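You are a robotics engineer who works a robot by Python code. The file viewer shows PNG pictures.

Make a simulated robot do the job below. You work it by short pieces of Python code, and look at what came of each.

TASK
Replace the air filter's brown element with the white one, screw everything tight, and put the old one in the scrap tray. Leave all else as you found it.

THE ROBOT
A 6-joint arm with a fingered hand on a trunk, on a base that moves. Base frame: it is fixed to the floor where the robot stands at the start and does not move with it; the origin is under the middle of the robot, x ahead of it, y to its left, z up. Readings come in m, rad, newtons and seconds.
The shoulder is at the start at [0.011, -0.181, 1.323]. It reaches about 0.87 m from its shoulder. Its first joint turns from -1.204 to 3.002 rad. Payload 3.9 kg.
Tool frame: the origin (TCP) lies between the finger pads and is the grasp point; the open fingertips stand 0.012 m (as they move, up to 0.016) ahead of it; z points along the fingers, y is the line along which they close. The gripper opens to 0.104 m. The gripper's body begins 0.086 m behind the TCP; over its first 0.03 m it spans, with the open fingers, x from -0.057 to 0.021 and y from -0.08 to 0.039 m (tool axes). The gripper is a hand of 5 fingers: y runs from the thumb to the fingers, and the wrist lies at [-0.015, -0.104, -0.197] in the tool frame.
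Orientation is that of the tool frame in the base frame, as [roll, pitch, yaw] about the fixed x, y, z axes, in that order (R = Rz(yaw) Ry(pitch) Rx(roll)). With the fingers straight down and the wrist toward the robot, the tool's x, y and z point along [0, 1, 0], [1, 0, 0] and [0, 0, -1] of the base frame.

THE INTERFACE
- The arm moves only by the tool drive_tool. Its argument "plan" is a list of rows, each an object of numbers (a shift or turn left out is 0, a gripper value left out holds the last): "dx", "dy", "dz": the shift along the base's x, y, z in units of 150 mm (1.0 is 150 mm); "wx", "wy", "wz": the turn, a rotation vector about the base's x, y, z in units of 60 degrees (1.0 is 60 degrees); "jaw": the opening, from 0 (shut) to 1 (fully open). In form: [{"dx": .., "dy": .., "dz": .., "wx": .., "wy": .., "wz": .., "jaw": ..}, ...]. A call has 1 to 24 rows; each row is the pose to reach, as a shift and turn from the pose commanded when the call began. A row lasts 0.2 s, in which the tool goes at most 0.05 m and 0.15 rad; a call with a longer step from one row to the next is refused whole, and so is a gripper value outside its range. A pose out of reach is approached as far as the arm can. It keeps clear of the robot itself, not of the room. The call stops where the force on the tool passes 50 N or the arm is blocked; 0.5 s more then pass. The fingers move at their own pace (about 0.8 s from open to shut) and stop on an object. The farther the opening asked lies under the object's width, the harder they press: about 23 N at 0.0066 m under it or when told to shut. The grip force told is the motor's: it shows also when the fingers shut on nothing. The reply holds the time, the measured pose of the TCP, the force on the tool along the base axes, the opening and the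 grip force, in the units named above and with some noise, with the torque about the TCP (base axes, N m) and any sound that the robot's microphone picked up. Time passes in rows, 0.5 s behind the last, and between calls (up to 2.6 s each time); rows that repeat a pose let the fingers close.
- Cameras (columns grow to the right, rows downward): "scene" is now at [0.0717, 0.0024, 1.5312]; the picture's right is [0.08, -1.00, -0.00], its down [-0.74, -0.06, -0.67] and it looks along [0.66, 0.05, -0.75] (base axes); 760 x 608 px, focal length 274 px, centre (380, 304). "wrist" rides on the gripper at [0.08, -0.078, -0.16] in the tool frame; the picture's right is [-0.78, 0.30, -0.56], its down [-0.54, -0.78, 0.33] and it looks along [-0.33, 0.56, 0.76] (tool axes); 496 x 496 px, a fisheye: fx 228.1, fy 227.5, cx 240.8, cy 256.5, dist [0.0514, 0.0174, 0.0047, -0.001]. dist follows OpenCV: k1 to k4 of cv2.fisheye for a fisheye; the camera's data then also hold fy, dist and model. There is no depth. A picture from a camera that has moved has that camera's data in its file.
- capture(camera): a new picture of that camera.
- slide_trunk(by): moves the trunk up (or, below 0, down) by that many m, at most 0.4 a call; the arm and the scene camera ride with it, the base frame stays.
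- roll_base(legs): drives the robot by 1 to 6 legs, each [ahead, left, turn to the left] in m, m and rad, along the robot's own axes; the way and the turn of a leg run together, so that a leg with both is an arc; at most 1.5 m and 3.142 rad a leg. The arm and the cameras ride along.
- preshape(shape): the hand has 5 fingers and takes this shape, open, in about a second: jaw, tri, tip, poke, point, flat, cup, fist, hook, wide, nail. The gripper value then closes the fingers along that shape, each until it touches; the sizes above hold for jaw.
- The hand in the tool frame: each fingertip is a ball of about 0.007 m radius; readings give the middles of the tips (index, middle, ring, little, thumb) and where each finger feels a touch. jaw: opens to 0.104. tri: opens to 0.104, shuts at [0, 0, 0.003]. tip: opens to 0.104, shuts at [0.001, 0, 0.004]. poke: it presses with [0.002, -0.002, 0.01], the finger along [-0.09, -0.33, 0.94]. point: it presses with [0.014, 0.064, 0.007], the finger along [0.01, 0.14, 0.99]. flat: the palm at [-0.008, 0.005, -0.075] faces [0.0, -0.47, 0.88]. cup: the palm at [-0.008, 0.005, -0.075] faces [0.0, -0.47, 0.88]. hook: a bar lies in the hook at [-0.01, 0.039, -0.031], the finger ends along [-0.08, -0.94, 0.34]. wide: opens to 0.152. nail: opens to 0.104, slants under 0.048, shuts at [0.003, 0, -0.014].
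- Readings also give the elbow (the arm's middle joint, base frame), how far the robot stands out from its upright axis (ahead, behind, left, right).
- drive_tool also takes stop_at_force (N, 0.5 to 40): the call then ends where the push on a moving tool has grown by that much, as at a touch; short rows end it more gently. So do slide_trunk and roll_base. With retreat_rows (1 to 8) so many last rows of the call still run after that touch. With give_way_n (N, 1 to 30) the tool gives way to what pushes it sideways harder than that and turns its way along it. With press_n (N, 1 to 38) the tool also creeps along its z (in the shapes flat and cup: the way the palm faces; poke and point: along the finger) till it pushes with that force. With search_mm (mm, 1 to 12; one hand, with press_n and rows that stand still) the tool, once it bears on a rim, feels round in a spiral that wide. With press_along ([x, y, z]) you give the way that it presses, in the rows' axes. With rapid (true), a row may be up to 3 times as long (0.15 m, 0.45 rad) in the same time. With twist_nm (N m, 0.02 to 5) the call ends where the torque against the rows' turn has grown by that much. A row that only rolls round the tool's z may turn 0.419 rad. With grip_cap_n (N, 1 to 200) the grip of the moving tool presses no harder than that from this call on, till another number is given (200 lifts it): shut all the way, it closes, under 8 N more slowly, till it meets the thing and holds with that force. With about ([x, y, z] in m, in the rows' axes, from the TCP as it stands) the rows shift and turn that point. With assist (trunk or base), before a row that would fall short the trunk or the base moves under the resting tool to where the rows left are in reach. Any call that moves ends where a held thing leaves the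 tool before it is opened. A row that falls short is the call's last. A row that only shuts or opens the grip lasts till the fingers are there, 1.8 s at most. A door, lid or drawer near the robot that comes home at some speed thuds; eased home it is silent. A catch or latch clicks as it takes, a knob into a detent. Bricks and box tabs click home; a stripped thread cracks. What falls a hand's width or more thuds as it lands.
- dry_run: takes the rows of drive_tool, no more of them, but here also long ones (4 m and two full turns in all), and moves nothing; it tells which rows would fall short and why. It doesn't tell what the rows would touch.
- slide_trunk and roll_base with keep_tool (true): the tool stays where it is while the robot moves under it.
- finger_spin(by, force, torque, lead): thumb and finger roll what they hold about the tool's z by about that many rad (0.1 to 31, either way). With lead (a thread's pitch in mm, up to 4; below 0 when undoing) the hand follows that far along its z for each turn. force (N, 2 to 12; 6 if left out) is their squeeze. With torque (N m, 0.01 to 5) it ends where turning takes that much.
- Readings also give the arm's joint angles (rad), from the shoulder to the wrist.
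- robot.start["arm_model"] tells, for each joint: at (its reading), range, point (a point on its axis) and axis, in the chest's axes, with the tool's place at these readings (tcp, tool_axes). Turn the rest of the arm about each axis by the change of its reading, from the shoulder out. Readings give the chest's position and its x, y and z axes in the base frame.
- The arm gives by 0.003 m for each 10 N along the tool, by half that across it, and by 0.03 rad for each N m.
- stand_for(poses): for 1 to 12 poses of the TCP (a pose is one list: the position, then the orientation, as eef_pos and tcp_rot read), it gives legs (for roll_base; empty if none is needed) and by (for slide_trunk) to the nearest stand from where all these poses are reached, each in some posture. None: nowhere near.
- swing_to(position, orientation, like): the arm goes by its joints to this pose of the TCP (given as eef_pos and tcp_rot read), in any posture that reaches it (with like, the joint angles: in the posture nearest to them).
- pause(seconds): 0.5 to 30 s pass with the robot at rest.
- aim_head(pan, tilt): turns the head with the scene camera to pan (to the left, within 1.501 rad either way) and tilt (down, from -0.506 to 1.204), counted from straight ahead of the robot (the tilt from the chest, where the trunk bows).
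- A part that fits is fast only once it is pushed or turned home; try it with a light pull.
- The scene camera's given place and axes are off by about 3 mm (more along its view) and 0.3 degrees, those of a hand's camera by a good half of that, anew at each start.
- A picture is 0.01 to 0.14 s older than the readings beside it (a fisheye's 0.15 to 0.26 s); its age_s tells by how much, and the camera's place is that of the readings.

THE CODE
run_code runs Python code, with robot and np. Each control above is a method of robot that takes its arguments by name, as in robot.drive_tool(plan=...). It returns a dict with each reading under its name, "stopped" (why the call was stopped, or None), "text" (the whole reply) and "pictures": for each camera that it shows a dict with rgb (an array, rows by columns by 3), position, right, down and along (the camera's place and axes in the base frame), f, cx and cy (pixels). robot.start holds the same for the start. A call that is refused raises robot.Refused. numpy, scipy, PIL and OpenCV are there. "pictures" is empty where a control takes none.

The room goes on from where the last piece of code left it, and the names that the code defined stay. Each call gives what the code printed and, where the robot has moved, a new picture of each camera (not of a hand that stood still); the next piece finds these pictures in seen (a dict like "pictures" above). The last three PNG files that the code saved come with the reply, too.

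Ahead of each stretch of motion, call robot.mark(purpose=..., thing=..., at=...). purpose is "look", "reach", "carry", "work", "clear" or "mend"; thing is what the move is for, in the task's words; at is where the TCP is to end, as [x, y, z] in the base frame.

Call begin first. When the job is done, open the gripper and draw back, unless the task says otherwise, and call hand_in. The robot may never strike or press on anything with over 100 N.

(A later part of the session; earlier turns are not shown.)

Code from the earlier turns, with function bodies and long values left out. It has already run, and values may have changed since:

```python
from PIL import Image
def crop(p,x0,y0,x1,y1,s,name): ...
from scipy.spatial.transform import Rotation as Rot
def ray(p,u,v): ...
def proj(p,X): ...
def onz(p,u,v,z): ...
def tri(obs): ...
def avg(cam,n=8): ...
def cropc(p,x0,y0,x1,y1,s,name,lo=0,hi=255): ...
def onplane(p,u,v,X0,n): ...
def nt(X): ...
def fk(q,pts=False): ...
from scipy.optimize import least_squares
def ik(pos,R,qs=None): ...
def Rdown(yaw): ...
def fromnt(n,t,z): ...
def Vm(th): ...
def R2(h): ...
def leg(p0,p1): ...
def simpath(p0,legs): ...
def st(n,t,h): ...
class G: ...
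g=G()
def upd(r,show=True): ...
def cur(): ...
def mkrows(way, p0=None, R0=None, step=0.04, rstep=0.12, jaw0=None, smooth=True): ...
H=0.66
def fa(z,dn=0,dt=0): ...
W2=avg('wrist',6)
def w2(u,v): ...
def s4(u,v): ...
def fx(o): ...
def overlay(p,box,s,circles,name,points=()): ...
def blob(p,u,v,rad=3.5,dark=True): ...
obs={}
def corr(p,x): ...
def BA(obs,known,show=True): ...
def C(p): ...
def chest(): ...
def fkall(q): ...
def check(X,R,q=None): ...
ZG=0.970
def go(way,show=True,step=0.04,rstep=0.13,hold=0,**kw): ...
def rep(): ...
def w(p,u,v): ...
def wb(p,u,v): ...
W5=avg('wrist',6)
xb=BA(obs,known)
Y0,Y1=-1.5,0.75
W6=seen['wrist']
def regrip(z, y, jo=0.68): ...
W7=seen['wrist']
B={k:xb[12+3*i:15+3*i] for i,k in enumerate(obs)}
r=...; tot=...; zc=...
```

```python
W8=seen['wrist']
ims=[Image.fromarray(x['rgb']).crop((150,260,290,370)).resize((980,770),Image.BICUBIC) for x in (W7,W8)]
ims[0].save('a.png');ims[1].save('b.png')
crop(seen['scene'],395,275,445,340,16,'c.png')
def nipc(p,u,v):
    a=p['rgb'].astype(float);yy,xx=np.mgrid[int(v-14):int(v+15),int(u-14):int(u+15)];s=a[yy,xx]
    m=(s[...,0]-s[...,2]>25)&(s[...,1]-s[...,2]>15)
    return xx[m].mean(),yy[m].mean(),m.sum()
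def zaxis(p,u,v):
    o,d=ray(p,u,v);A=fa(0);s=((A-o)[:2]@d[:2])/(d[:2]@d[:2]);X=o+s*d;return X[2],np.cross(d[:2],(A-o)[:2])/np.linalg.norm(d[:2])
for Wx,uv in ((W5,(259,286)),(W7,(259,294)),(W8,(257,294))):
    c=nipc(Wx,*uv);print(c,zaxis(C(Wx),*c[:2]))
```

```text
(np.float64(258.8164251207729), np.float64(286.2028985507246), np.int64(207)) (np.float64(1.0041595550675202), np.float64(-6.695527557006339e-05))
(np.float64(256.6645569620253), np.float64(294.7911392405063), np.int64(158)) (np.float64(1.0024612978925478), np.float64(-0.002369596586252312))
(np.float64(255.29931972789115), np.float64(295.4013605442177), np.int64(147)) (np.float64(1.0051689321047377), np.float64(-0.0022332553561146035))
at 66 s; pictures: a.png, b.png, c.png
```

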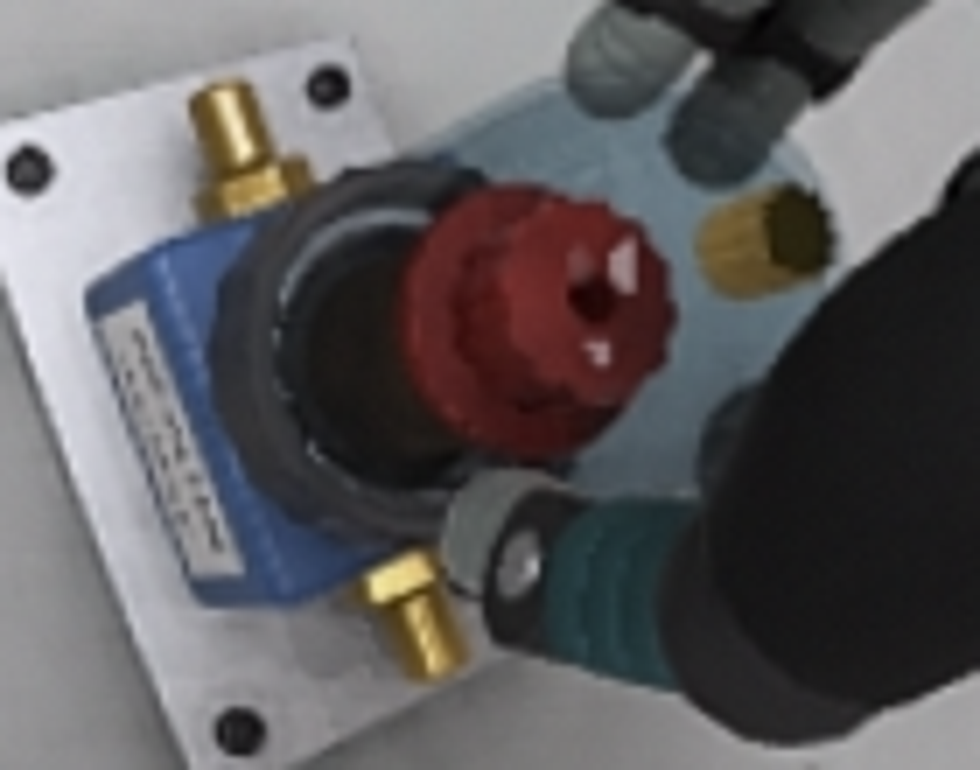

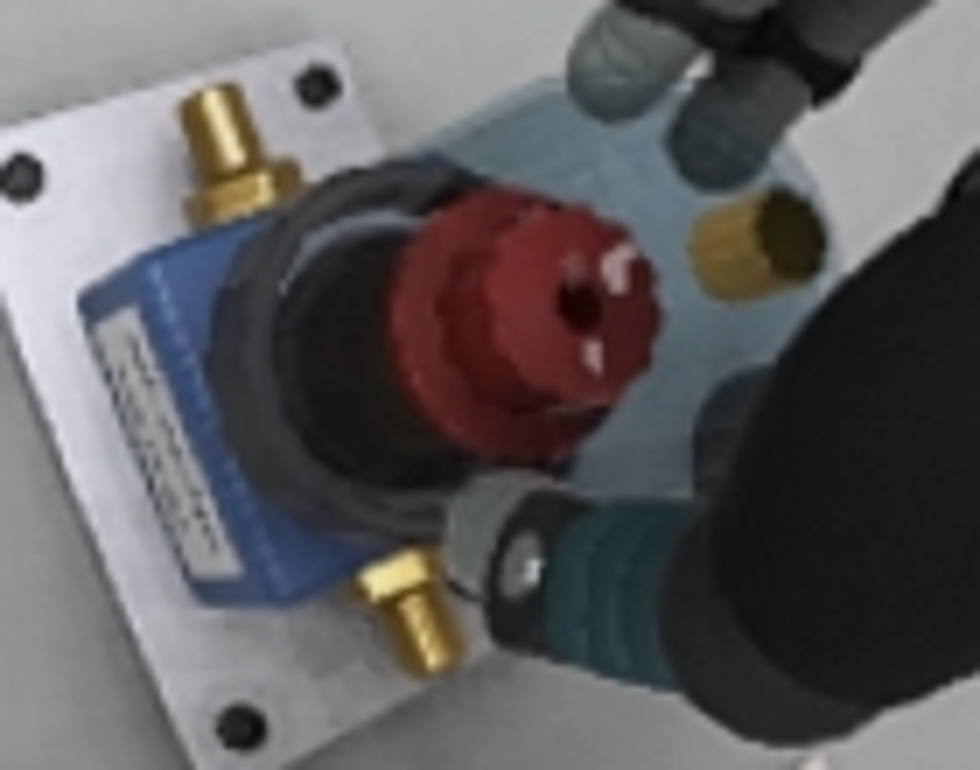

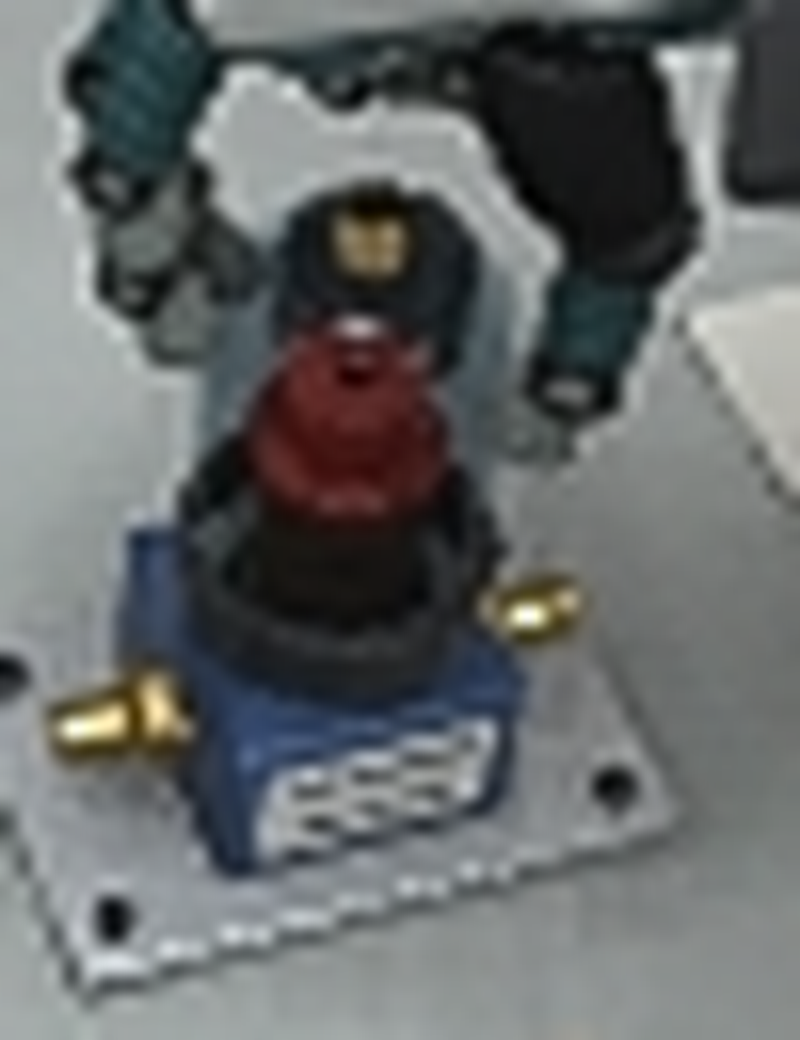

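```python
FA=np.array([0.4902,-0.1729])
z_before=g.p[2]
r=go([(fa(z_before+0.006),Rdown(H+Y1))],step=0.0015,hold=2,stop_at_force=6)
```

```text
t 67.2 stop stopped in row 5: the force on the tool changed by as much as was asked; the commanded pose now lies on the row's line, as far along as the tool got ntz [ 0.4909 -0.1721  0.9767] yaw 0.755 zaxis [0.0068 0.0009] F [ 3.2 -2.  -3.1] T [ 0.   -0.01 -0.03] open 0.0405 grip 22.7 {'touch': [[0.0088, 0.0254, 0.0045], [-0.0086, 0.0256, 0.0041], None, None, [0.0004, -0.0264, 0.003]], 'stopped in row 5': "the force on the tool changed by as much as was asked; the commanded pose now lies on the row's line, as far along as the tool got"}
at 67 s; pictures: scene, wrist
```

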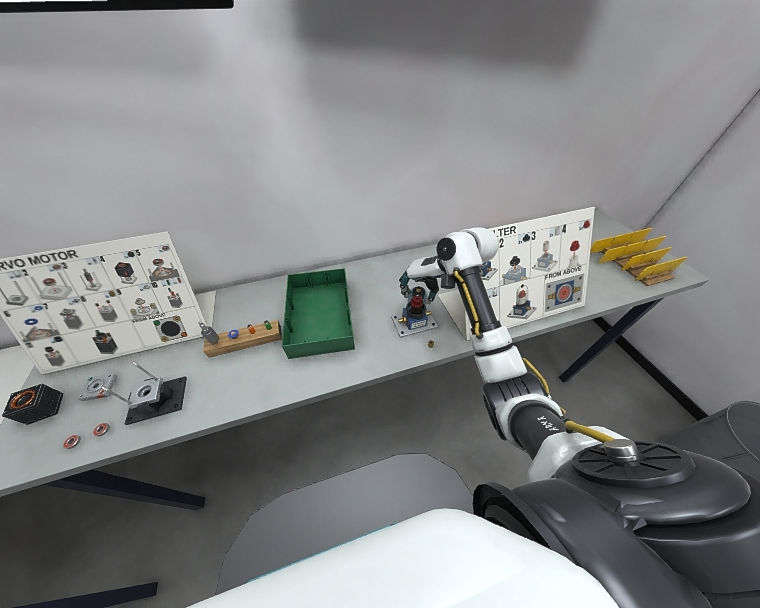

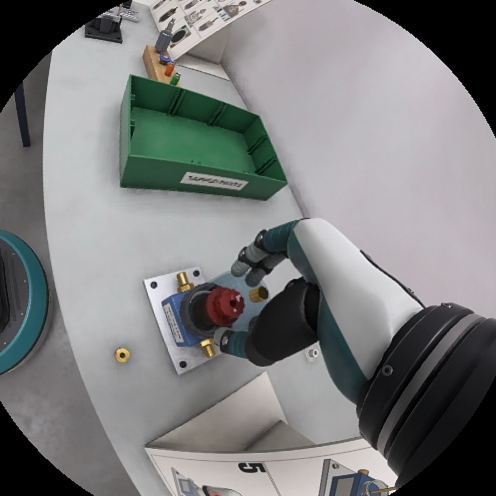

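```python
g.p=fromnt(0.4895,-0.1727,z_before);g.R=Rdown(H+Y1)
def rep():
    r=g.r;p,R=cur();F_=np.array(r.get('mean force',r['ft_force']));T_=np.array(r['torque'])
    yaw=(np.arctan2(R[1,1],R[0,1])-H+np.pi)%(2*np.pi)-np.pi
    print('t',r['clock'],'ntz',nt(p),'cmd',nt(g.p),'yaw %.3f'%yaw,'z',nt(R[:,2])[:2],'F',nt(F_).round(1),'T',nt(T_).round(2),'open',r['opening'],'grip',r['grasp_force'],'STOP: '+r['stopped'] if r['stopped'] else '',{k:v for k,v in r.items() if k not in robot.start and 'joints allow' not in k and 'stopped' not in k and k not in('mean force','touch')})
def go(way,show=True,step=0.04,rstep=0.13,hold=0,**kw):
    rows=mkrows(way,g.p,g.R,step,rstep)
    rows+= [dict(rows[-1])]*hold
    r=robot.drive_tool(plan=rows,**kw);upd(r,False)
    if r['stopped'] is None: g.p,g.R=np.array(way[-1][0],float),way[-1][1]
    else:
        pm,Rm=cur();best=None;pa,Ra=g.p,g.R
        for w_ in way:
            pb,Rb=np.array(w_[0],float),w_[1];rv=Rot.from_matrix(Rb@Ra.T).as_rotvec()
            for s in np.linspace(0,1,401):
                p=pa+(pb-pa)*s;R=Rot.from_rotvec(rv*s).as_matrix()@Ra
                e=np.linalg.norm(p-pm)**2+(0.2*Rot.from_matrix(R@Rm.T).magnitude())**2
                if best is None or e<best[0]: best=(e,p,R)
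            pa,Ra=pb,Rb
        g.p,g.R=best[1:]
    if show: rep()
    return r
zc=0.976
for k in range(3):
    r=regrip(zc,Y0); rep()
    r=go([(fa(zc+0.0028),Rdown(H+Y1))],rstep=0.33,hold=2,twist_nm=1.0)
    tot+=2.25;zc+=0.0007
    print('total',tot,'pull',r['mean force'][2])
    if r['stopped'] or r['mean force'][2]>-1.5: break
```

```text
t 71.7 ntz [ 0.4901 -0.1723  0.9753] cmd [ 0.4902 -0.1729  0.976 ] yaw -1.494 z [-0.0022  0.0024] F [-0.2 -1.1 -0.2] T [ 0.03 -0.02 -0.01] open 0.0429 grip 23.2  {}
t 73.8 ntz [ 0.4896 -0.1727  0.9757] cmd [ 0.4902 -0.1729  0.9788] yaw 0.758 z [ 0.0039 -0.0032] F [ 2.3 -0.8 -6.2] T [-0.03  0.01 -0.04] open 0.0421 grip 23.0  {}
total 18.0 pull -6.22
t 78.8 ntz [ 0.4904 -0.1717  0.9753] cmd [ 0.4902 -0.1729  0.9767] yaw -1.499 z [-0.001   0.0005] F [-0.5  0.2 -0.2] T [-0.04 -0.01  0.02] open 0.0472 grip 23.0  {}
t 81.0 ntz [ 0.4901 -0.1726  0.9783] cmd [ 0.4902 -0.1729  0.9795] yaw 0.746 z [ 0.0011 -0.0003] F [-0.1  0.9 -0.4] T [-0.01 -0.    0.  ] open 0.0422 grip 22.9  {}
total 20.25 pull -0.38
at 81 s; pictures: scene, wrist
```

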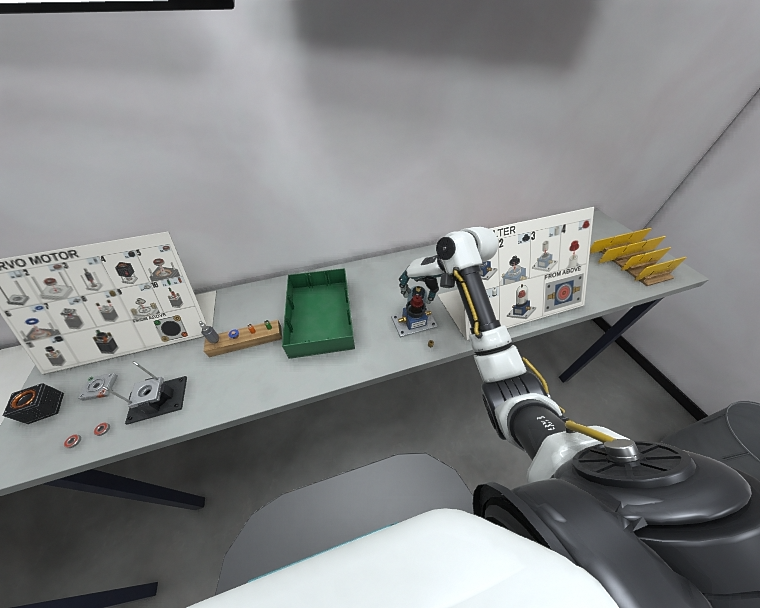

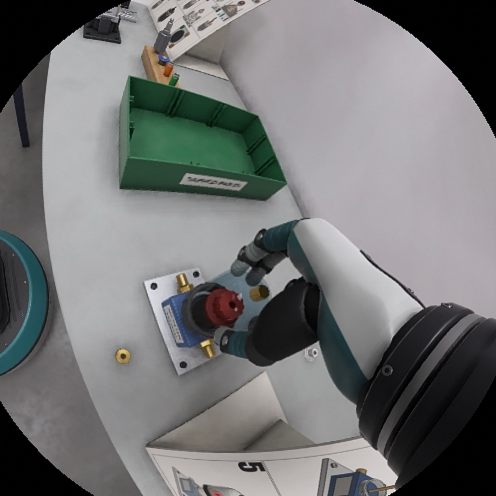

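```python
W9=seen['wrist']
BOWL=(0.53,-0.042)
for X,y in ((fa(1.065),0.75),(fa(1.065),0.4),(fromnt(*BOWL,1.065),0.4),(fromnt(*BOWL,0.92),0.4),(fromnt(*BOWL,0.92),0.1),(fromnt(0.41,-0.08,0.88),0.2),(fromnt(0.41,-0.08,1.02),0.2)):
    q,e,ps,axs,d=check(X,Rdown(H+y));print(nt(X),y,q,round(e,4),round(d,3))
for u,v in ((121,188),(279,199),(286,186),(122,170)): print(nt(onz(C(W9),u,v,0.869)))
overlay(C(W9),(100,150,330,400),4,[(fromnt(*BOWL,0.869),0.03),(fromnt(0.41,-0.08,0.869),0.018)],'a.png')
```

```text
[ 0.4902 -0.1729  1.065 ] 0.75 [ 0.5795  0.432   0.      1.7812  0.8827 -1.7762 -0.4557] 0.0 0.077
[ 0.4902 -0.1729  1.065 ] 0.4 [ 0.5197  0.3571  0.      1.8856  0.6081 -1.745  -0.1774] 0.0 0.11
[ 0.53  -0.042  1.065] 0.4 [ 0.6405 -0.1261  0.      1.7318  0.1182 -1.7623 -0.3079] 0.0 0.117
[ 0.53  -0.042  0.92 ] 0.4 [ 0.4395 -0.1061  0.      1.5428  0.14   -1.3796 -0.3794] 0.0 0.059
[ 0.53  -0.042  0.92 ] 0.1 [ 0.4081 -0.1903  0.      1.5427 -0.1232 -1.3054 -0.101 ] 0.0 0.095
[ 0.41 -0.08  0.88] 0.2 [ 0.0373 -0.0804  0.      1.9386  0.0609 -1.3421 -0.2285] 0.0 0.122
[ 0.41 -0.08  1.02] 0.2 [ 0.2598 -0.112   0.      2.1858  0.0222 -1.8102 -0.2052] 0.0 0.187
[0.4539 0.0179 0.869 ]
[ 0.7623 -0.0191  0.869 ]
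[0.8099 0.0144 0.869 ]
[0.4609 0.0487 0.869 ]
at 81 s; pictures: a.png
```

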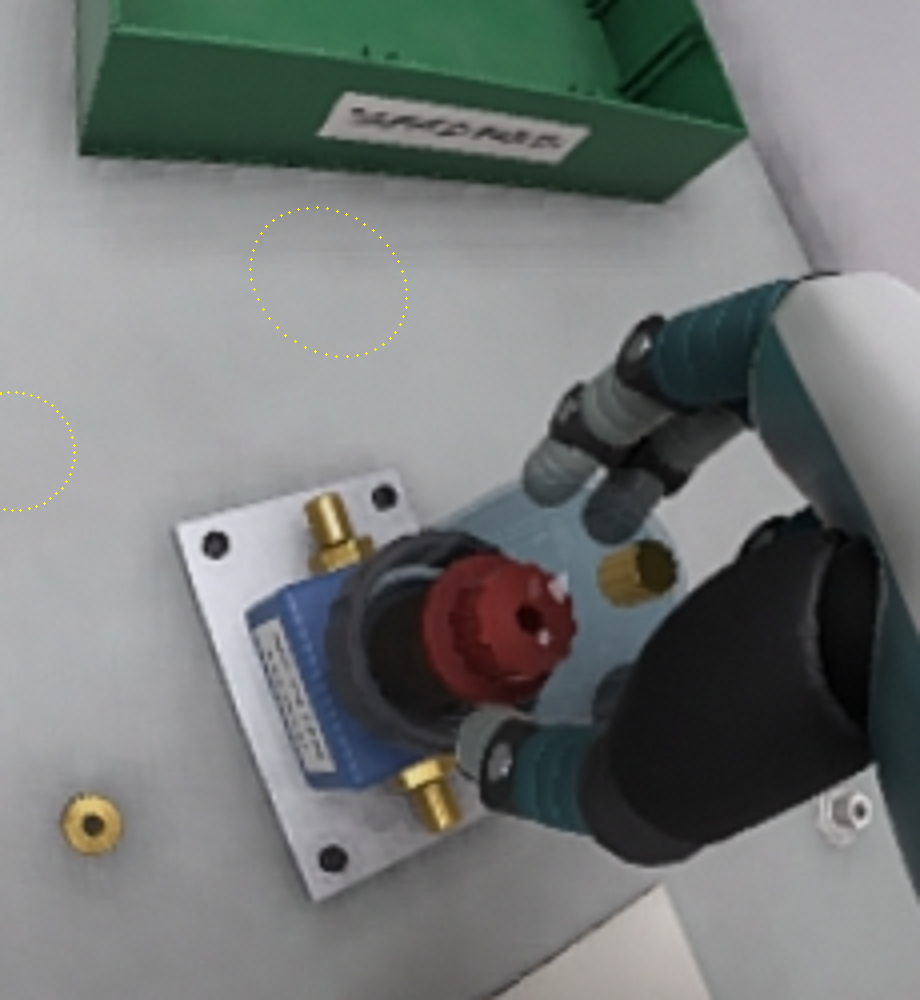

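```python
BOWL=(0.52,-0.05);YB=0.15
robot.mark(purpose='carry',thing="air filter's clear bowl",at=fromnt(*BOWL,0.925).tolist())
r=go([(fa(0.99),Rdown(H+Y1),None,0.005),(fa(1.06),Rdown(H+Y1),None,0.018)],stop_at_force=None) if False else go([(fa(0.99),Rdown(H+Y1),None,0.005),(fa(1.06),Rdown(H+Y1),None,0.018),(fromnt(0.505,-0.11,1.065),Rdown(H+0.45)),(fromnt(*BOWL,1.03),Rdown(H+YB)),(fromnt(*BOWL,0.945),Rdown(H+YB),None,0.025)],step=0.03,rstep=0.12)
r=go([(fromnt(*BOWL,0.91),Rdown(H+YB))],step=0.003,stop_at_force=3)
print(r['text'])
```

```text
t 84.8 ntz [ 0.5213 -0.0505  0.9439] cmd [ 0.52  -0.05   0.945] yaw 0.151 z [0.0001 0.0031] F [-1.   0.2 -0.6] T [-0.01 -0.04  0.03] open 0.0415 grip 23.0  {}
t 87.3 ntz [ 0.5211 -0.0493  0.9222] cmd [ 0.52   -0.05    0.9222] yaw 0.148 z [0.0023 0.0024] F [0.1 0.6 0.8] T [-0.01 -0.04  0.02] open 0.0407 grip 23.2 STOP: stopped in row 10: the force on the tool changed by as much as was asked; the commanded pose now lies on the row's line, as far along as the tool got {}
clock: 87.3
eef_pos: [0.4418, 0.2806, 0.9222]
tcp_rot: [3.139, -0.002, 2.379]
ft_force: [-0.3, 0.5, 0.8]
torque: [0.02, -0.04, 0.02]
opening: 0.0407
grasp_force: 23.2
shape: tri
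fingertips: [[0.0091, 0.0301, 0.0043], [-0.0102, 0.029, 0.0044], [-0.0249, -0.0038, -0.0649], [-0.0366, -0.0062, -0.0718], [0.0009, -0.0311, 0.003]]
touch: [[0.0091, 0.0264, 0.0039], [-0.0081, 0.0252, 0.0041], -, -, [0.0006, -0.0262, 0.0031]]
joint angles: [0.384, -0.171, 0.0, 1.607, -0.07, -1.346, -0.155]
elbow: [0.1077, 0.0638, 1.0302]
joints allow a turn about the tool's z of: [0.0, -1.92]
trunk travel left (down, up): [-0.425, 0.032]
robot x, y, heading: [-0.0948, 0.0682, 0.645]
stands out: [0.619, 0.311, 0.286, 0.286]
chest position: [-0.1133, 0.0499, 1.323]
chest axes: [[0.7962, 0.605, -0.0045], [-0.605, 0.7962, 0.0016], [0.0045, 0.0014, 1.0]]
head pan, tilt: [-0.3, 0.852]
stopped in row 10: the force on the tool changed by as much as was asked; the commanded pose now lies on the row's line, as far along as the tool got
at 87 s; pictures: scene, wrist
```

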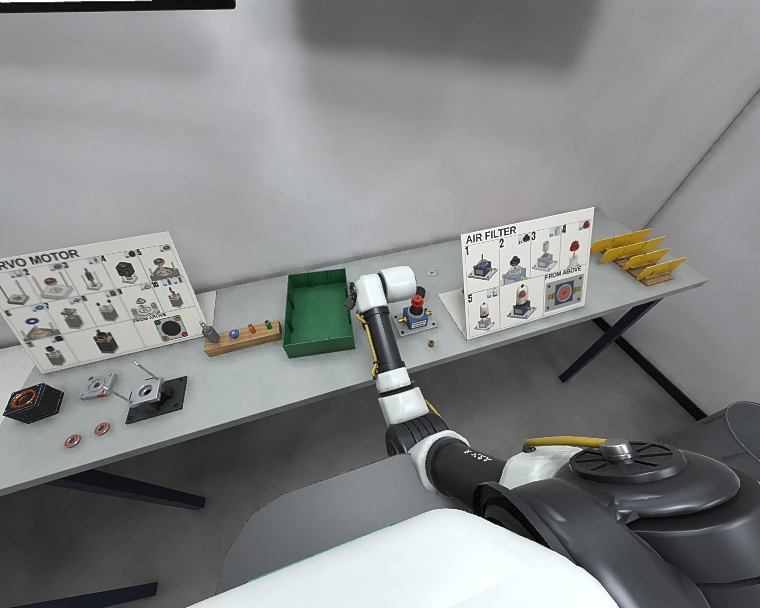

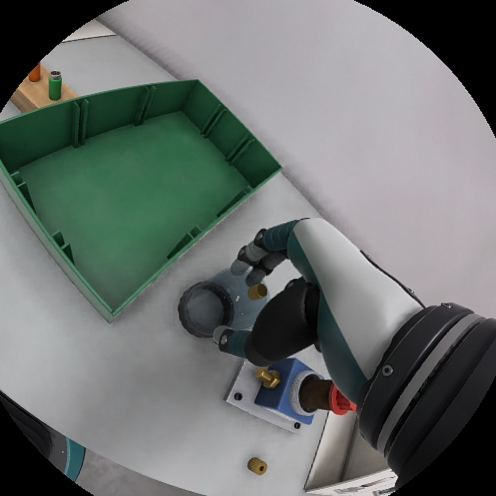

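```python
W10=seen['wrist'];ZBOWL=0.9222
robot.mark(purpose='clear',thing="air filter's clear bowl",at=fromnt(*BOWL,1.0).tolist())
r=go([(g.p,g.R,0.72),(fromnt(*BOWL,1.0),Rdown(H+YB),0.72)],step=0.03,show=False)
robot.mark(purpose='reach',thing="air filter's red nut",at=fa(0.975).tolist())
r=upd(robot.preshape(shape='tip'),False)
YN=-0.4
r=go([(fromnt(0.505,-0.11,1.025),Rdown(H-0.1),0.6),(fa(1.012),Rdown(H+YN),0.45)],step=0.03,rstep=0.12,hold=2)
W11=robot.capture(camera='wrist')['pictures']['wrist'];S11=robot.capture(camera='scene')['pictures']['scene']
print(r['fingertips'])
crop(W10,215,340,375,450,7,'a.png');crop(W11,140,240,290,390,7,'b.png');crop(S11,385,265,455,345,12,'c.png')
```

```text
t 92.4 ntz [ 0.491  -0.1731  1.0112] cmd [ 0.4902 -0.1729  1.012 ] yaw -0.397 z [-0.0024  0.001 ] F [ 0.  -0.2  0. ] T [-0.05  0.    0.03] open 0.0465 grip 0.0  {}
[[0.0003, 0.0301, 0.0038], [-0.0095, -0.0051, -0.0464], [-0.0253, -0.0071, -0.0562], [-0.0362, -0.0085, -0.0625], [0.0008, -0.0318, 0.0024]]
at 92 s; pictures: scene, wrist, a.png, b.png, c.png
```

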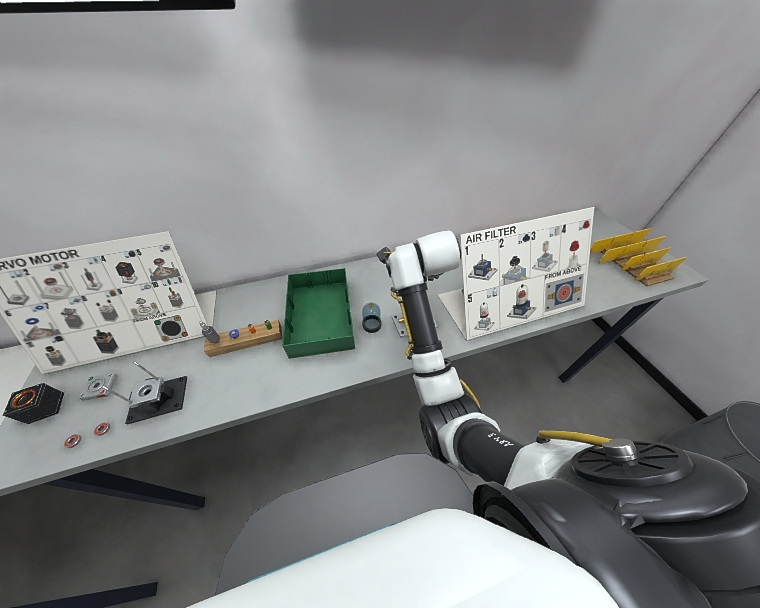

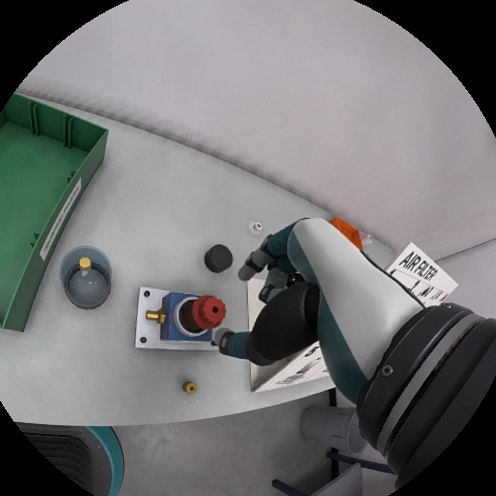

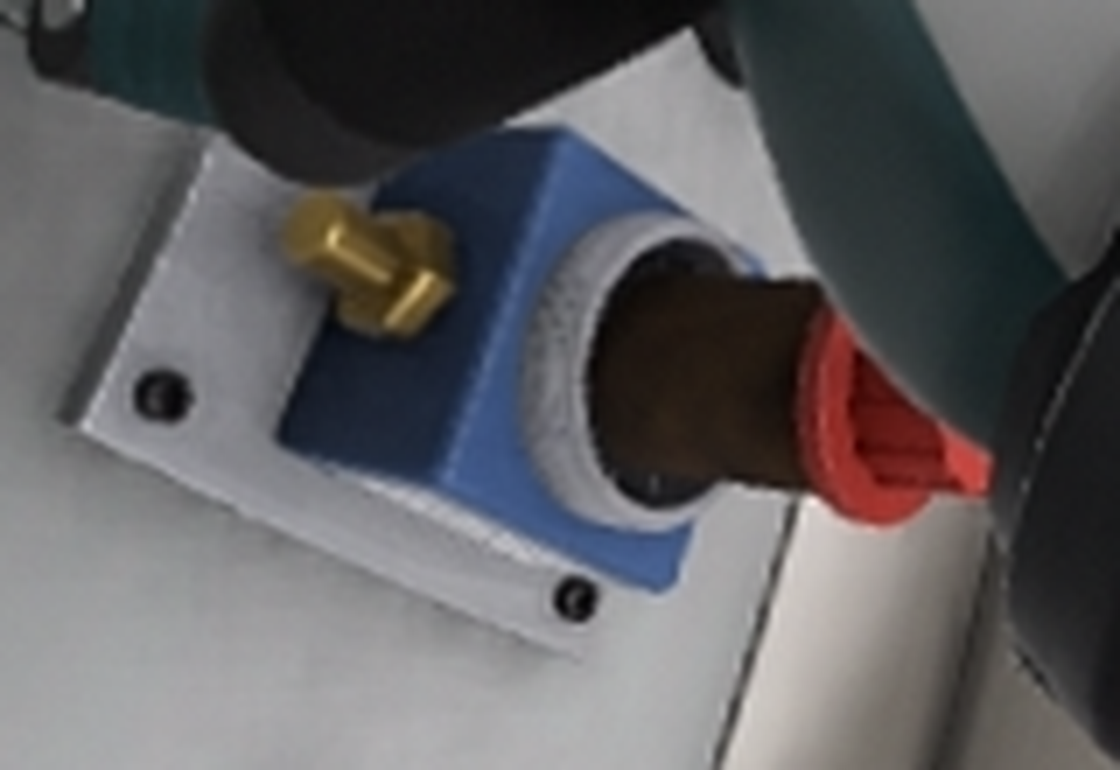

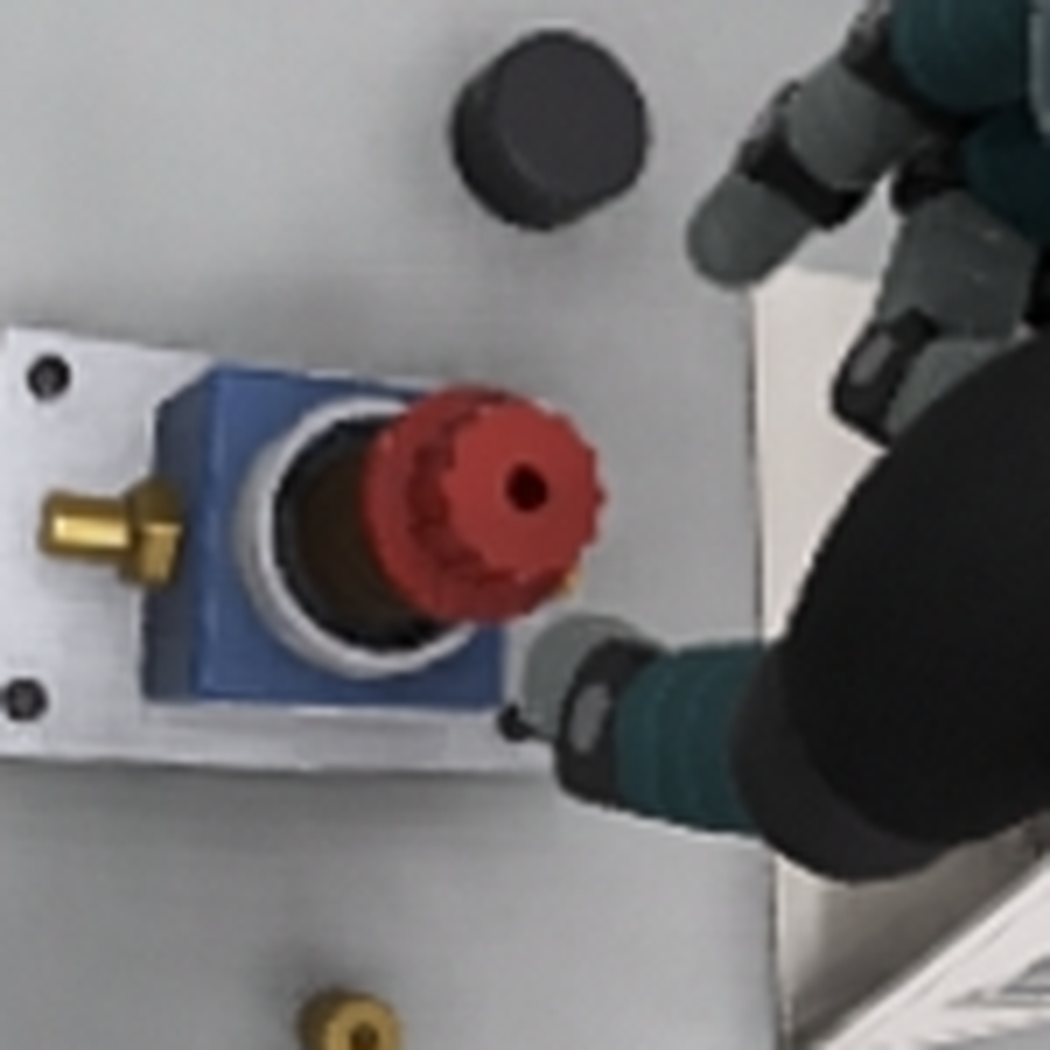

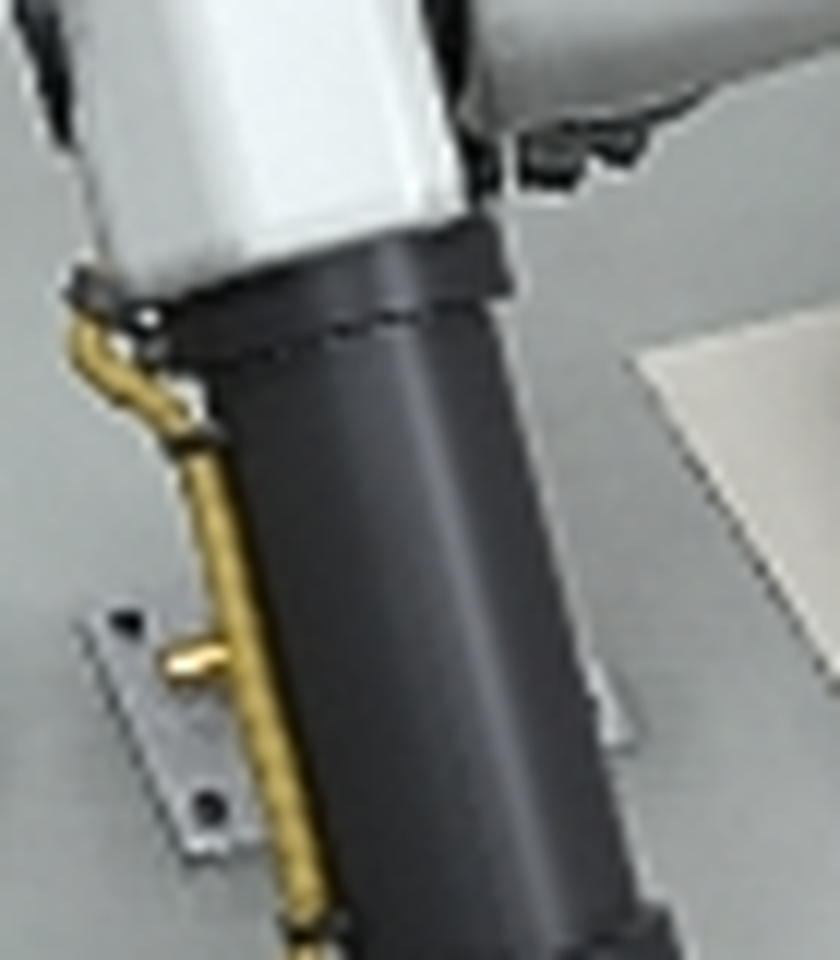

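```python
def BA2(obs,known=(),show=True):
    ks=list(obs);X0=np.array([tri([(C(p),u,v) for p,u,v in obs[k]])[0] for k in ks])
    pics=[]
    for k in ks:
        for p,u,v in obs[k]:
            if not any(p is q for q in pics): pics.append(p)
    pid={id(p):i for i,p in enumerate(pics)};N=len(ks);M=len(pics)
    def cam(p,x):
        i=12+3*N+6*pid[id(p)]
        return corr(p,(x[6:12] if p.get('model') else x[:6])+x[i:i+6])
    def f(x):
        res=[x[0:3]/np.array([.003,.003,.005]),x[3:6]/.005,x[6:9]/.0025,x[9:12]/.003,(x[12+3*N:].reshape(-1,6)/np.array([.0008]*3+[.002]*3)).ravel()]
        cams={id(p):cam(p,x) for p in pics}
        for p,X,u,v,sg in known: res.append((proj(corr(p,x[6:12]),X)[0]-[u,v])/sg)
        for i,k in enumerate(ks):
            for p,u,v in obs[k]: res.append((proj(cams[id(p)],x[12+3*i:15+3*i])[0]-[u,v])/0.35)
        return np.concatenate(res)
    s=least_squares(f,np.r_[xb[:12],X0.ravel(),np.zeros(6*M)],x_scale=0.003)
    if show:
        print('scene',s.x[:6],'wrist',s.x[6:12],'rms',np.sqrt(np.mean(s.fun[12+6*M:]**2)),np.abs(s.fun).max());print(np.round(s.x[12+3*N:].reshape(-1,6)*1000,1))
        for i,k in enumerate(ks): print(k,nt(s.x[12+3*i:15+3*i]))
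    return s.x,{id(p):cam(p,s.x) for p in pics},{k:s.x[12+3*i:15+3*i] for i,k in enumerate(ks)}
ob={k:[o for o in v if o[0] is not W2] for k,v in obs.items() if k!='nip'}
for Wx in (W7,W8,W9):
    for k in ('bBL','bFL','bFR'): ob[k].append((Wx,*blob(Wx,*proj(C(Wx),B[k])[0],5)))
ob['brass']+=[(W9,*blob(W9,122.6,355.7,3)),(W11,140+363/7-.5,240+1040/7-.5)]
ob['red']+=[(W7,150+592/7-.5,260+295/7-.5),(W8,150+578/7-.5,260+302/7-.5),(W9,100+529/4-.5,150+619/4-.5),(W11,140+527/7-.5,240+488/7-.5)]
ob['bFL']+=[(W10,*blob(W10,215+162/7-.5,340+396/7-.5,5.5)),(W11,*blob(W11,143,339.5,4.5))]
ob['bFR']+=[(W10,*blob(W10,215+575/7-.5,340+600/7-.5,4.5))]
ob['bBL']+=[(W11,*blob(W11,146.4,293.4,4.5))]
xb,CC,B=BA2(ob)
def CX(p): return CC.get(id(p),C(p))
FAc=nt(B['red'])[:2];print(FAc,(nt(B['bBL'])+nt(B['bFR']))/2)
def fc(z): return fromnt(*FAc,z)
zr=B['red'][2]
cs=[(fc(zr),0.0115,'white'),(fc(zr-0.014),0.0115,'white'),(fc(zr-0.014),0.018,'yellow'),(fc(zr-0.018),0.018,'yellow'),(fc(zr-0.058),0.015,'cyan'),(fc(0.92),0.024,'lime')]
overlay(CX(W10),(270,350,370,440),11,cs,'a.png');overlay(CX(W11),(160,280,240,350),14,cs,'b.png')
```

```text
scene [ 0.0012 -0.0007  0.001   0.0037 -0.0006  0.0003] wrist [ 0.0007 -0.0026  0.0005  0.0012 -0.0017  0.0011] rms 0.7046088410891148 3.3850731418847806
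[[-0.1 -0.2 -0.   0.9 -0.9  0.4]
 [ 0.1  0.2  0.  -0.6  0.5 -0.2]
 [ 0.3  0.3 -0.4 -0.9  0.  -1.7]
 [ 0.1 -0.   0.   0.3  0.3 -0.2]
 [-0.6  0.2  0.5  0.6 -0.3  0.1]
 [ 0.5  0.4 -0.1  0.   0.5  0.6]
 [-0.1  0.2 -0.  -2.   0.9  3.5]
 [-0.3 -1.3  0.   1.3 -0.9 -1.4]
 [ 0.3 -0.2  0.1  1.1 -0.3  0.7]
 [-0.1  0.   0.   0.6 -0.4 -0.9]
 [-0.1  0.2 -0.1 -0.3 -0.2 -0.4]]
bBL [ 0.5188 -0.1219  0.8734]
bFL [ 0.4591 -0.122   0.8727]
bFR [ 0.4595 -0.2222  0.8729]
brass [ 0.3979 -0.1855  0.8794]
cardBL [ 0.3799 -0.2896  0.8693]
red [ 0.4888 -0.172   0.9739]
bBR [ 0.5188 -0.2224  0.8726]
[ 0.4888 -0.172 ] [ 0.4891 -0.1721  0.8731]
at 92 s; pictures: a.png, b.png
```

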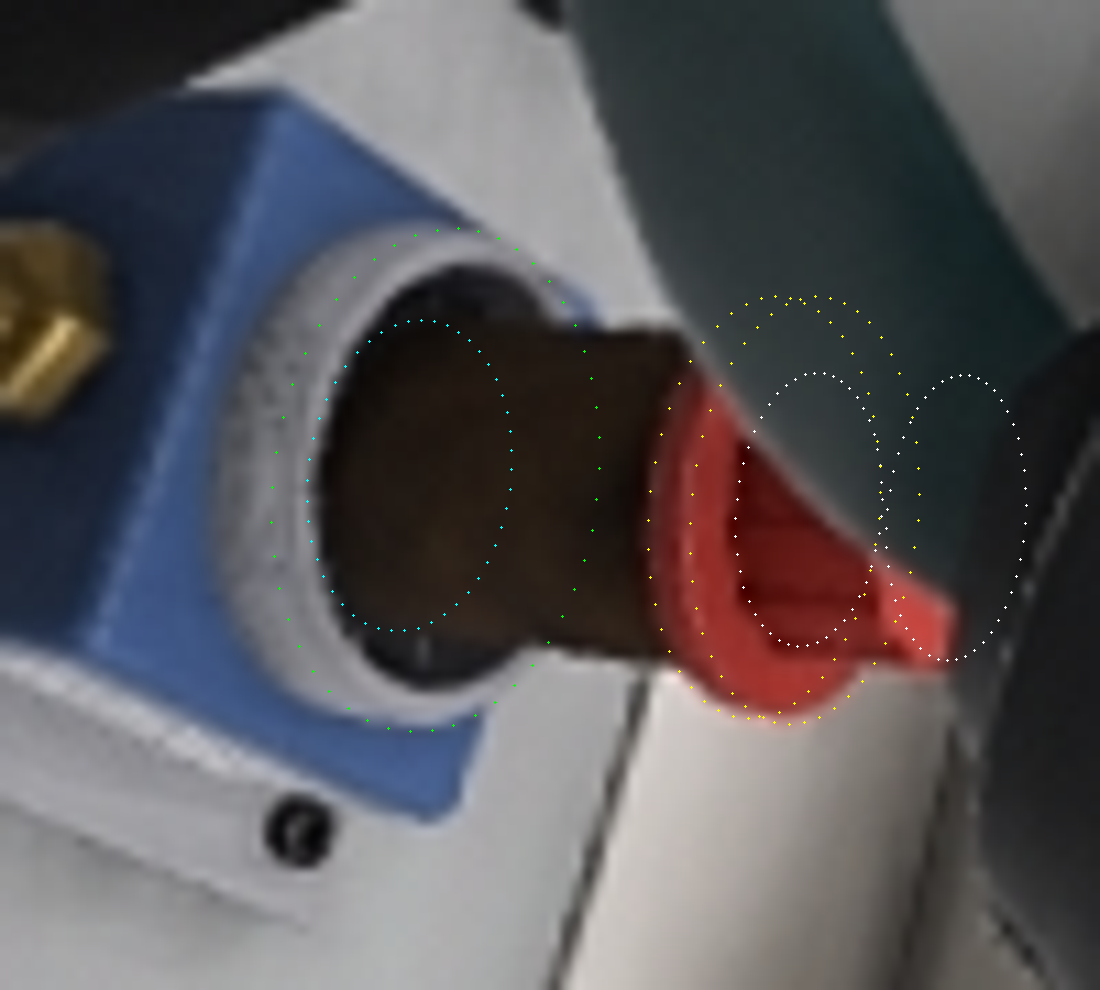

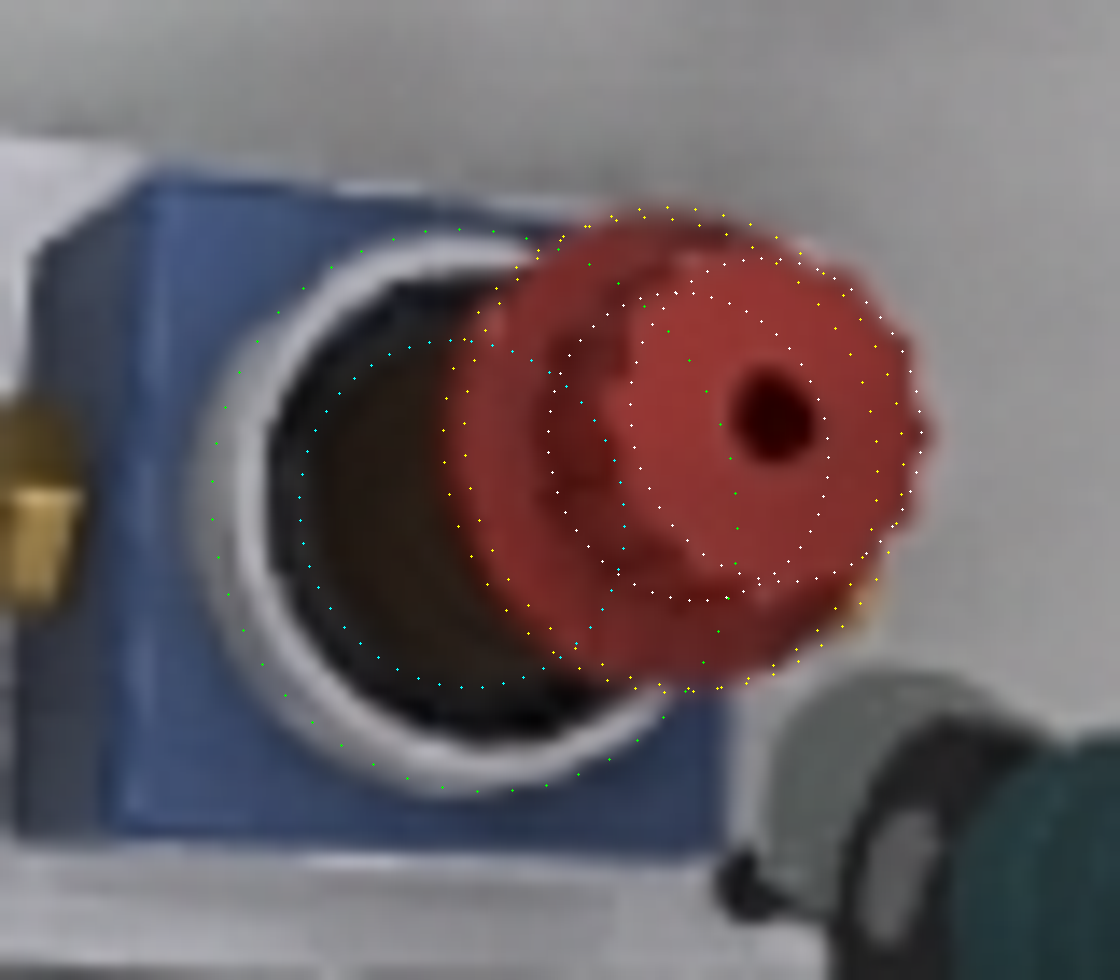

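```python
FA=np.array([0.4896,-0.1725]);ZN=0.973
r=go([(fa(ZN),Rdown(H+YN),0.33)],step=0.012,hold=1)
Wa=robot.capture(camera='wrist')['pictures']['wrist']
robot.mark(purpose='work',thing="air filter's red nut",at=fa(ZN+0.006).tolist())
r=upd(robot.finger_spin(by=-6.3,force=8,lead=-1.0),False);print(r['text']);rep()
Wb=robot.capture(camera='wrist')['pictures']['wrist']
crop(Wa,170,250,290,360,8,'a.png');crop(Wb,170,250,290,360,8,'b.png')
```

```text
t 93.7 ntz [ 0.4896 -0.171   0.9707] cmd [ 0.4896 -0.1725  0.973 ] yaw -0.397 z [-0.0024  0.001 ] F [ 0.4 -0.5  0.5] T [0.01 0.02 0.  ] open 0.0341 grip 0.1  {}
clock: 127.8
eef_pos: [0.4929, 0.1664, 0.9811]
tcp_rot: [3.139, 0.006, -2.887]
ft_force: [1.2, 0.0, 0.4]
mean force: [-0.41, 1.72, 0.66]
torque: [0.03, 0.02, 0.0]
opening: 0.0036
grasp_force: 8.4
shape: tip
fingertips: [[0.0022, 0.0093, 0.0054], [-0.008, -0.0035, -0.0603], [-0.0255, -0.0039, -0.0664], [-0.0373, -0.0067, -0.0706], [0.0002, -0.0111, 0.0037]]
touch: [[-0.0006, 0.011, 0.0117], -, -, -, [0.001, -0.0136, 0.0121]]
joint angles: [0.581, 0.389, 0.0, 1.518, 0.986, -1.78, -0.974]
elbow: [0.257, -0.052, 1.0812]
trunk travel left (down, up): [-0.425, 0.032]
robot x, y, heading: [-0.0948, 0.0682, 0.645]
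stands out: [0.591, 0.311, 0.286, 0.429]
chest position: [-0.1126, 0.0488, 1.3218]
chest axes: [[0.7962, 0.605, -0.0051], [-0.605, 0.7963, 0.0029], [0.0058, 0.0008, 1.0]]
head pan, tilt: [-0.3, 0.852]
fingers rolled: -4.067
strokes: 4
stopped: the grip shut on nothing
t 127.8 ntz [ 0.4914 -0.1708  0.9811] cmd [ 0.4896 -0.1725  0.973 ] yaw 1.165 z [0.0065 0.    ] F [0.7 1.6 0.7] T [ 0.04 -0.    0.  ] open 0.0036 grip 8.4 STOP: the grip shut on nothing {'fingers rolled': -4.067, 'strokes': 4}
at 128 s; pictures: scene, wrist, a.png, b.png
```

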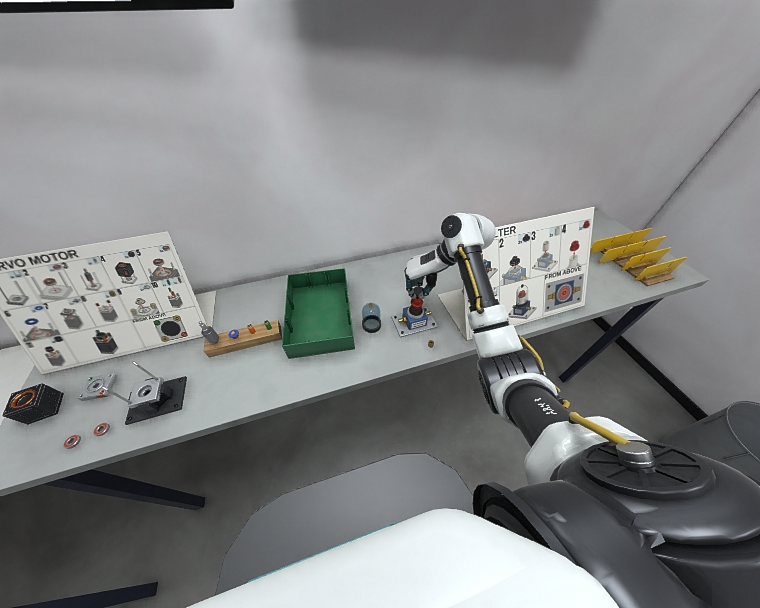

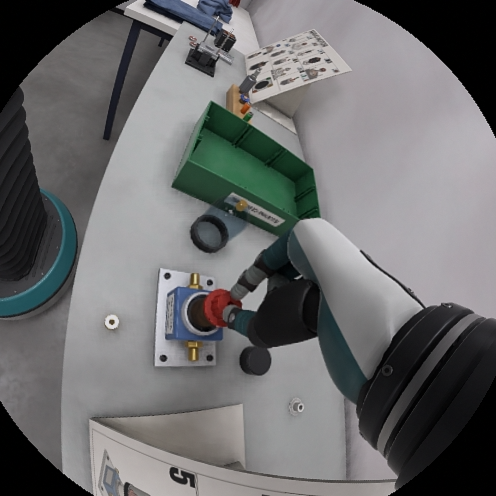

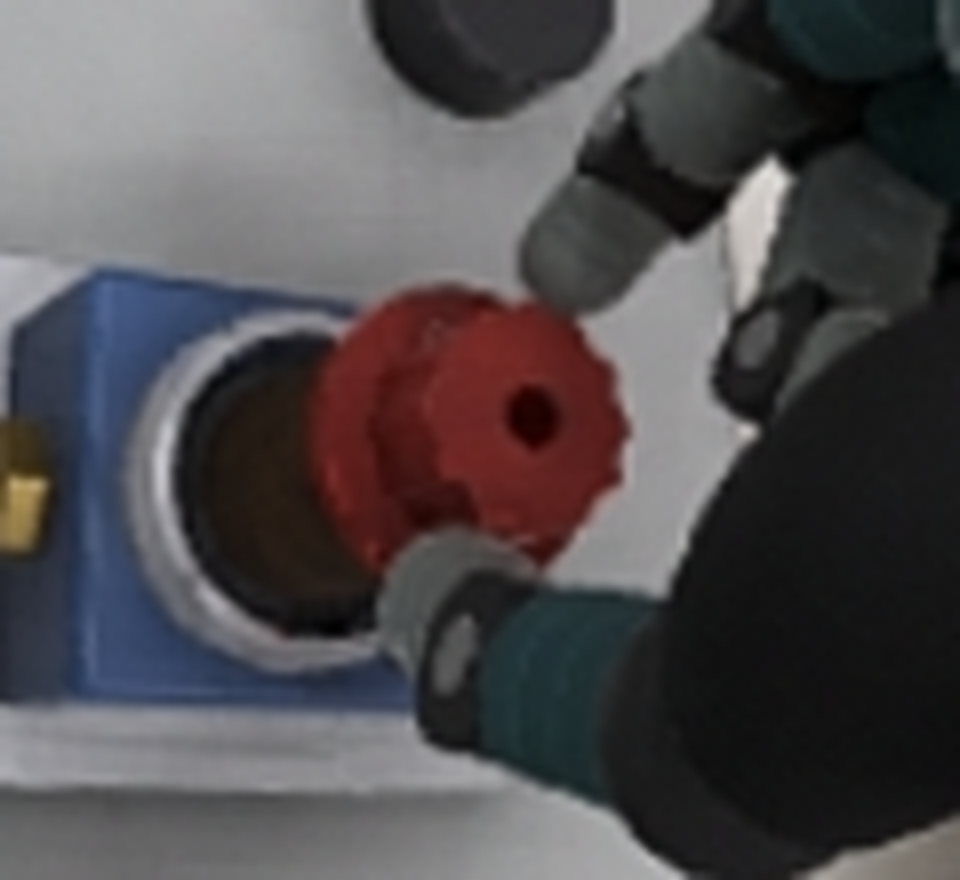

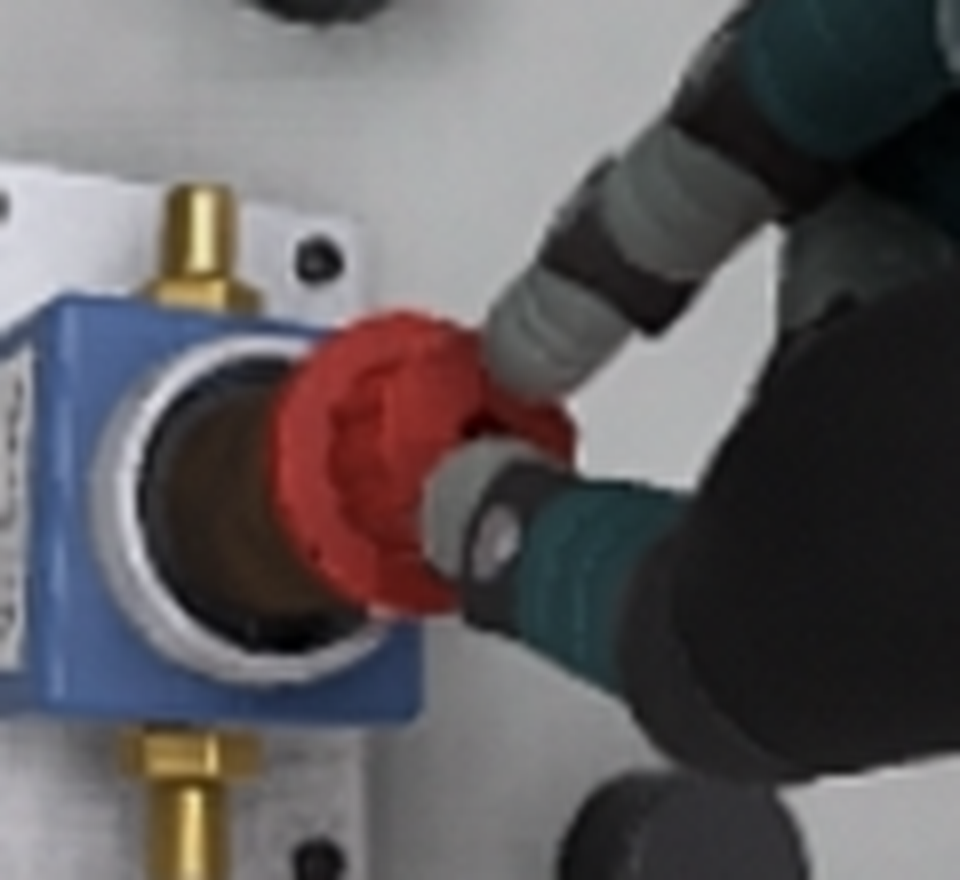

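```python
robot.mark(purpose='mend',thing="air filter's red nut",at=fa(ZN).tolist())
g.p=fa(0.9815);g.R=Rdown(H+1.171)
JO=0.36
r=go([(fa(0.9825),g.R,JO),(fa(0.9825),Rdown(H+0.7),JO),(fa(ZN+0.0005),Rdown(H+Y0),JO)],rstep=0.14,hold=1,grip_cap_n=15)
robot.mark(purpose='work',thing="air filter's red nut",at=fa(ZN+0.006).tolist())
r=go([(g.p,g.R,0.0)],hold=2);print(r['fingertips'],r['touch'])
Wa=robot.capture(camera='wrist')['pictures']['wrist']
crop(Wa,170,250,290,360,8,'a.png')
```

```text
t 132.4 ntz [ 0.4903 -0.1722  0.9734] cmd [ 0.4896 -0.1725  0.9735] yaw -1.512 z [-0.0089 -0.0011] F [ 0.5 -1.4  0.1] T [ 0.    0.02 -0.04] open 0.0372 grip 0.0  {}
t 134.3 ntz [ 0.4904 -0.1713  0.974 ] cmd [ 0.4896 -0.1725  0.9735] yaw -1.508 z [-0.0111  0.0009] F [-0.2 -1.2  0.2] T [-0.01 -0.    0.  ] open 0.0192 grip 14.4  {}
[[0.0008, 0.0172, 0.0039], [-0.0074, -0.0035, -0.0561], [-0.0245, -0.0059, -0.0622], [-0.036, -0.007, -0.0678], [-0.0001, -0.0167, 0.002]] [[0.001, 0.013, 0.004], None, None, None, [-0.0006, -0.0127, 0.0041]]
at 134 s; pictures: scene, wrist, a.png
```

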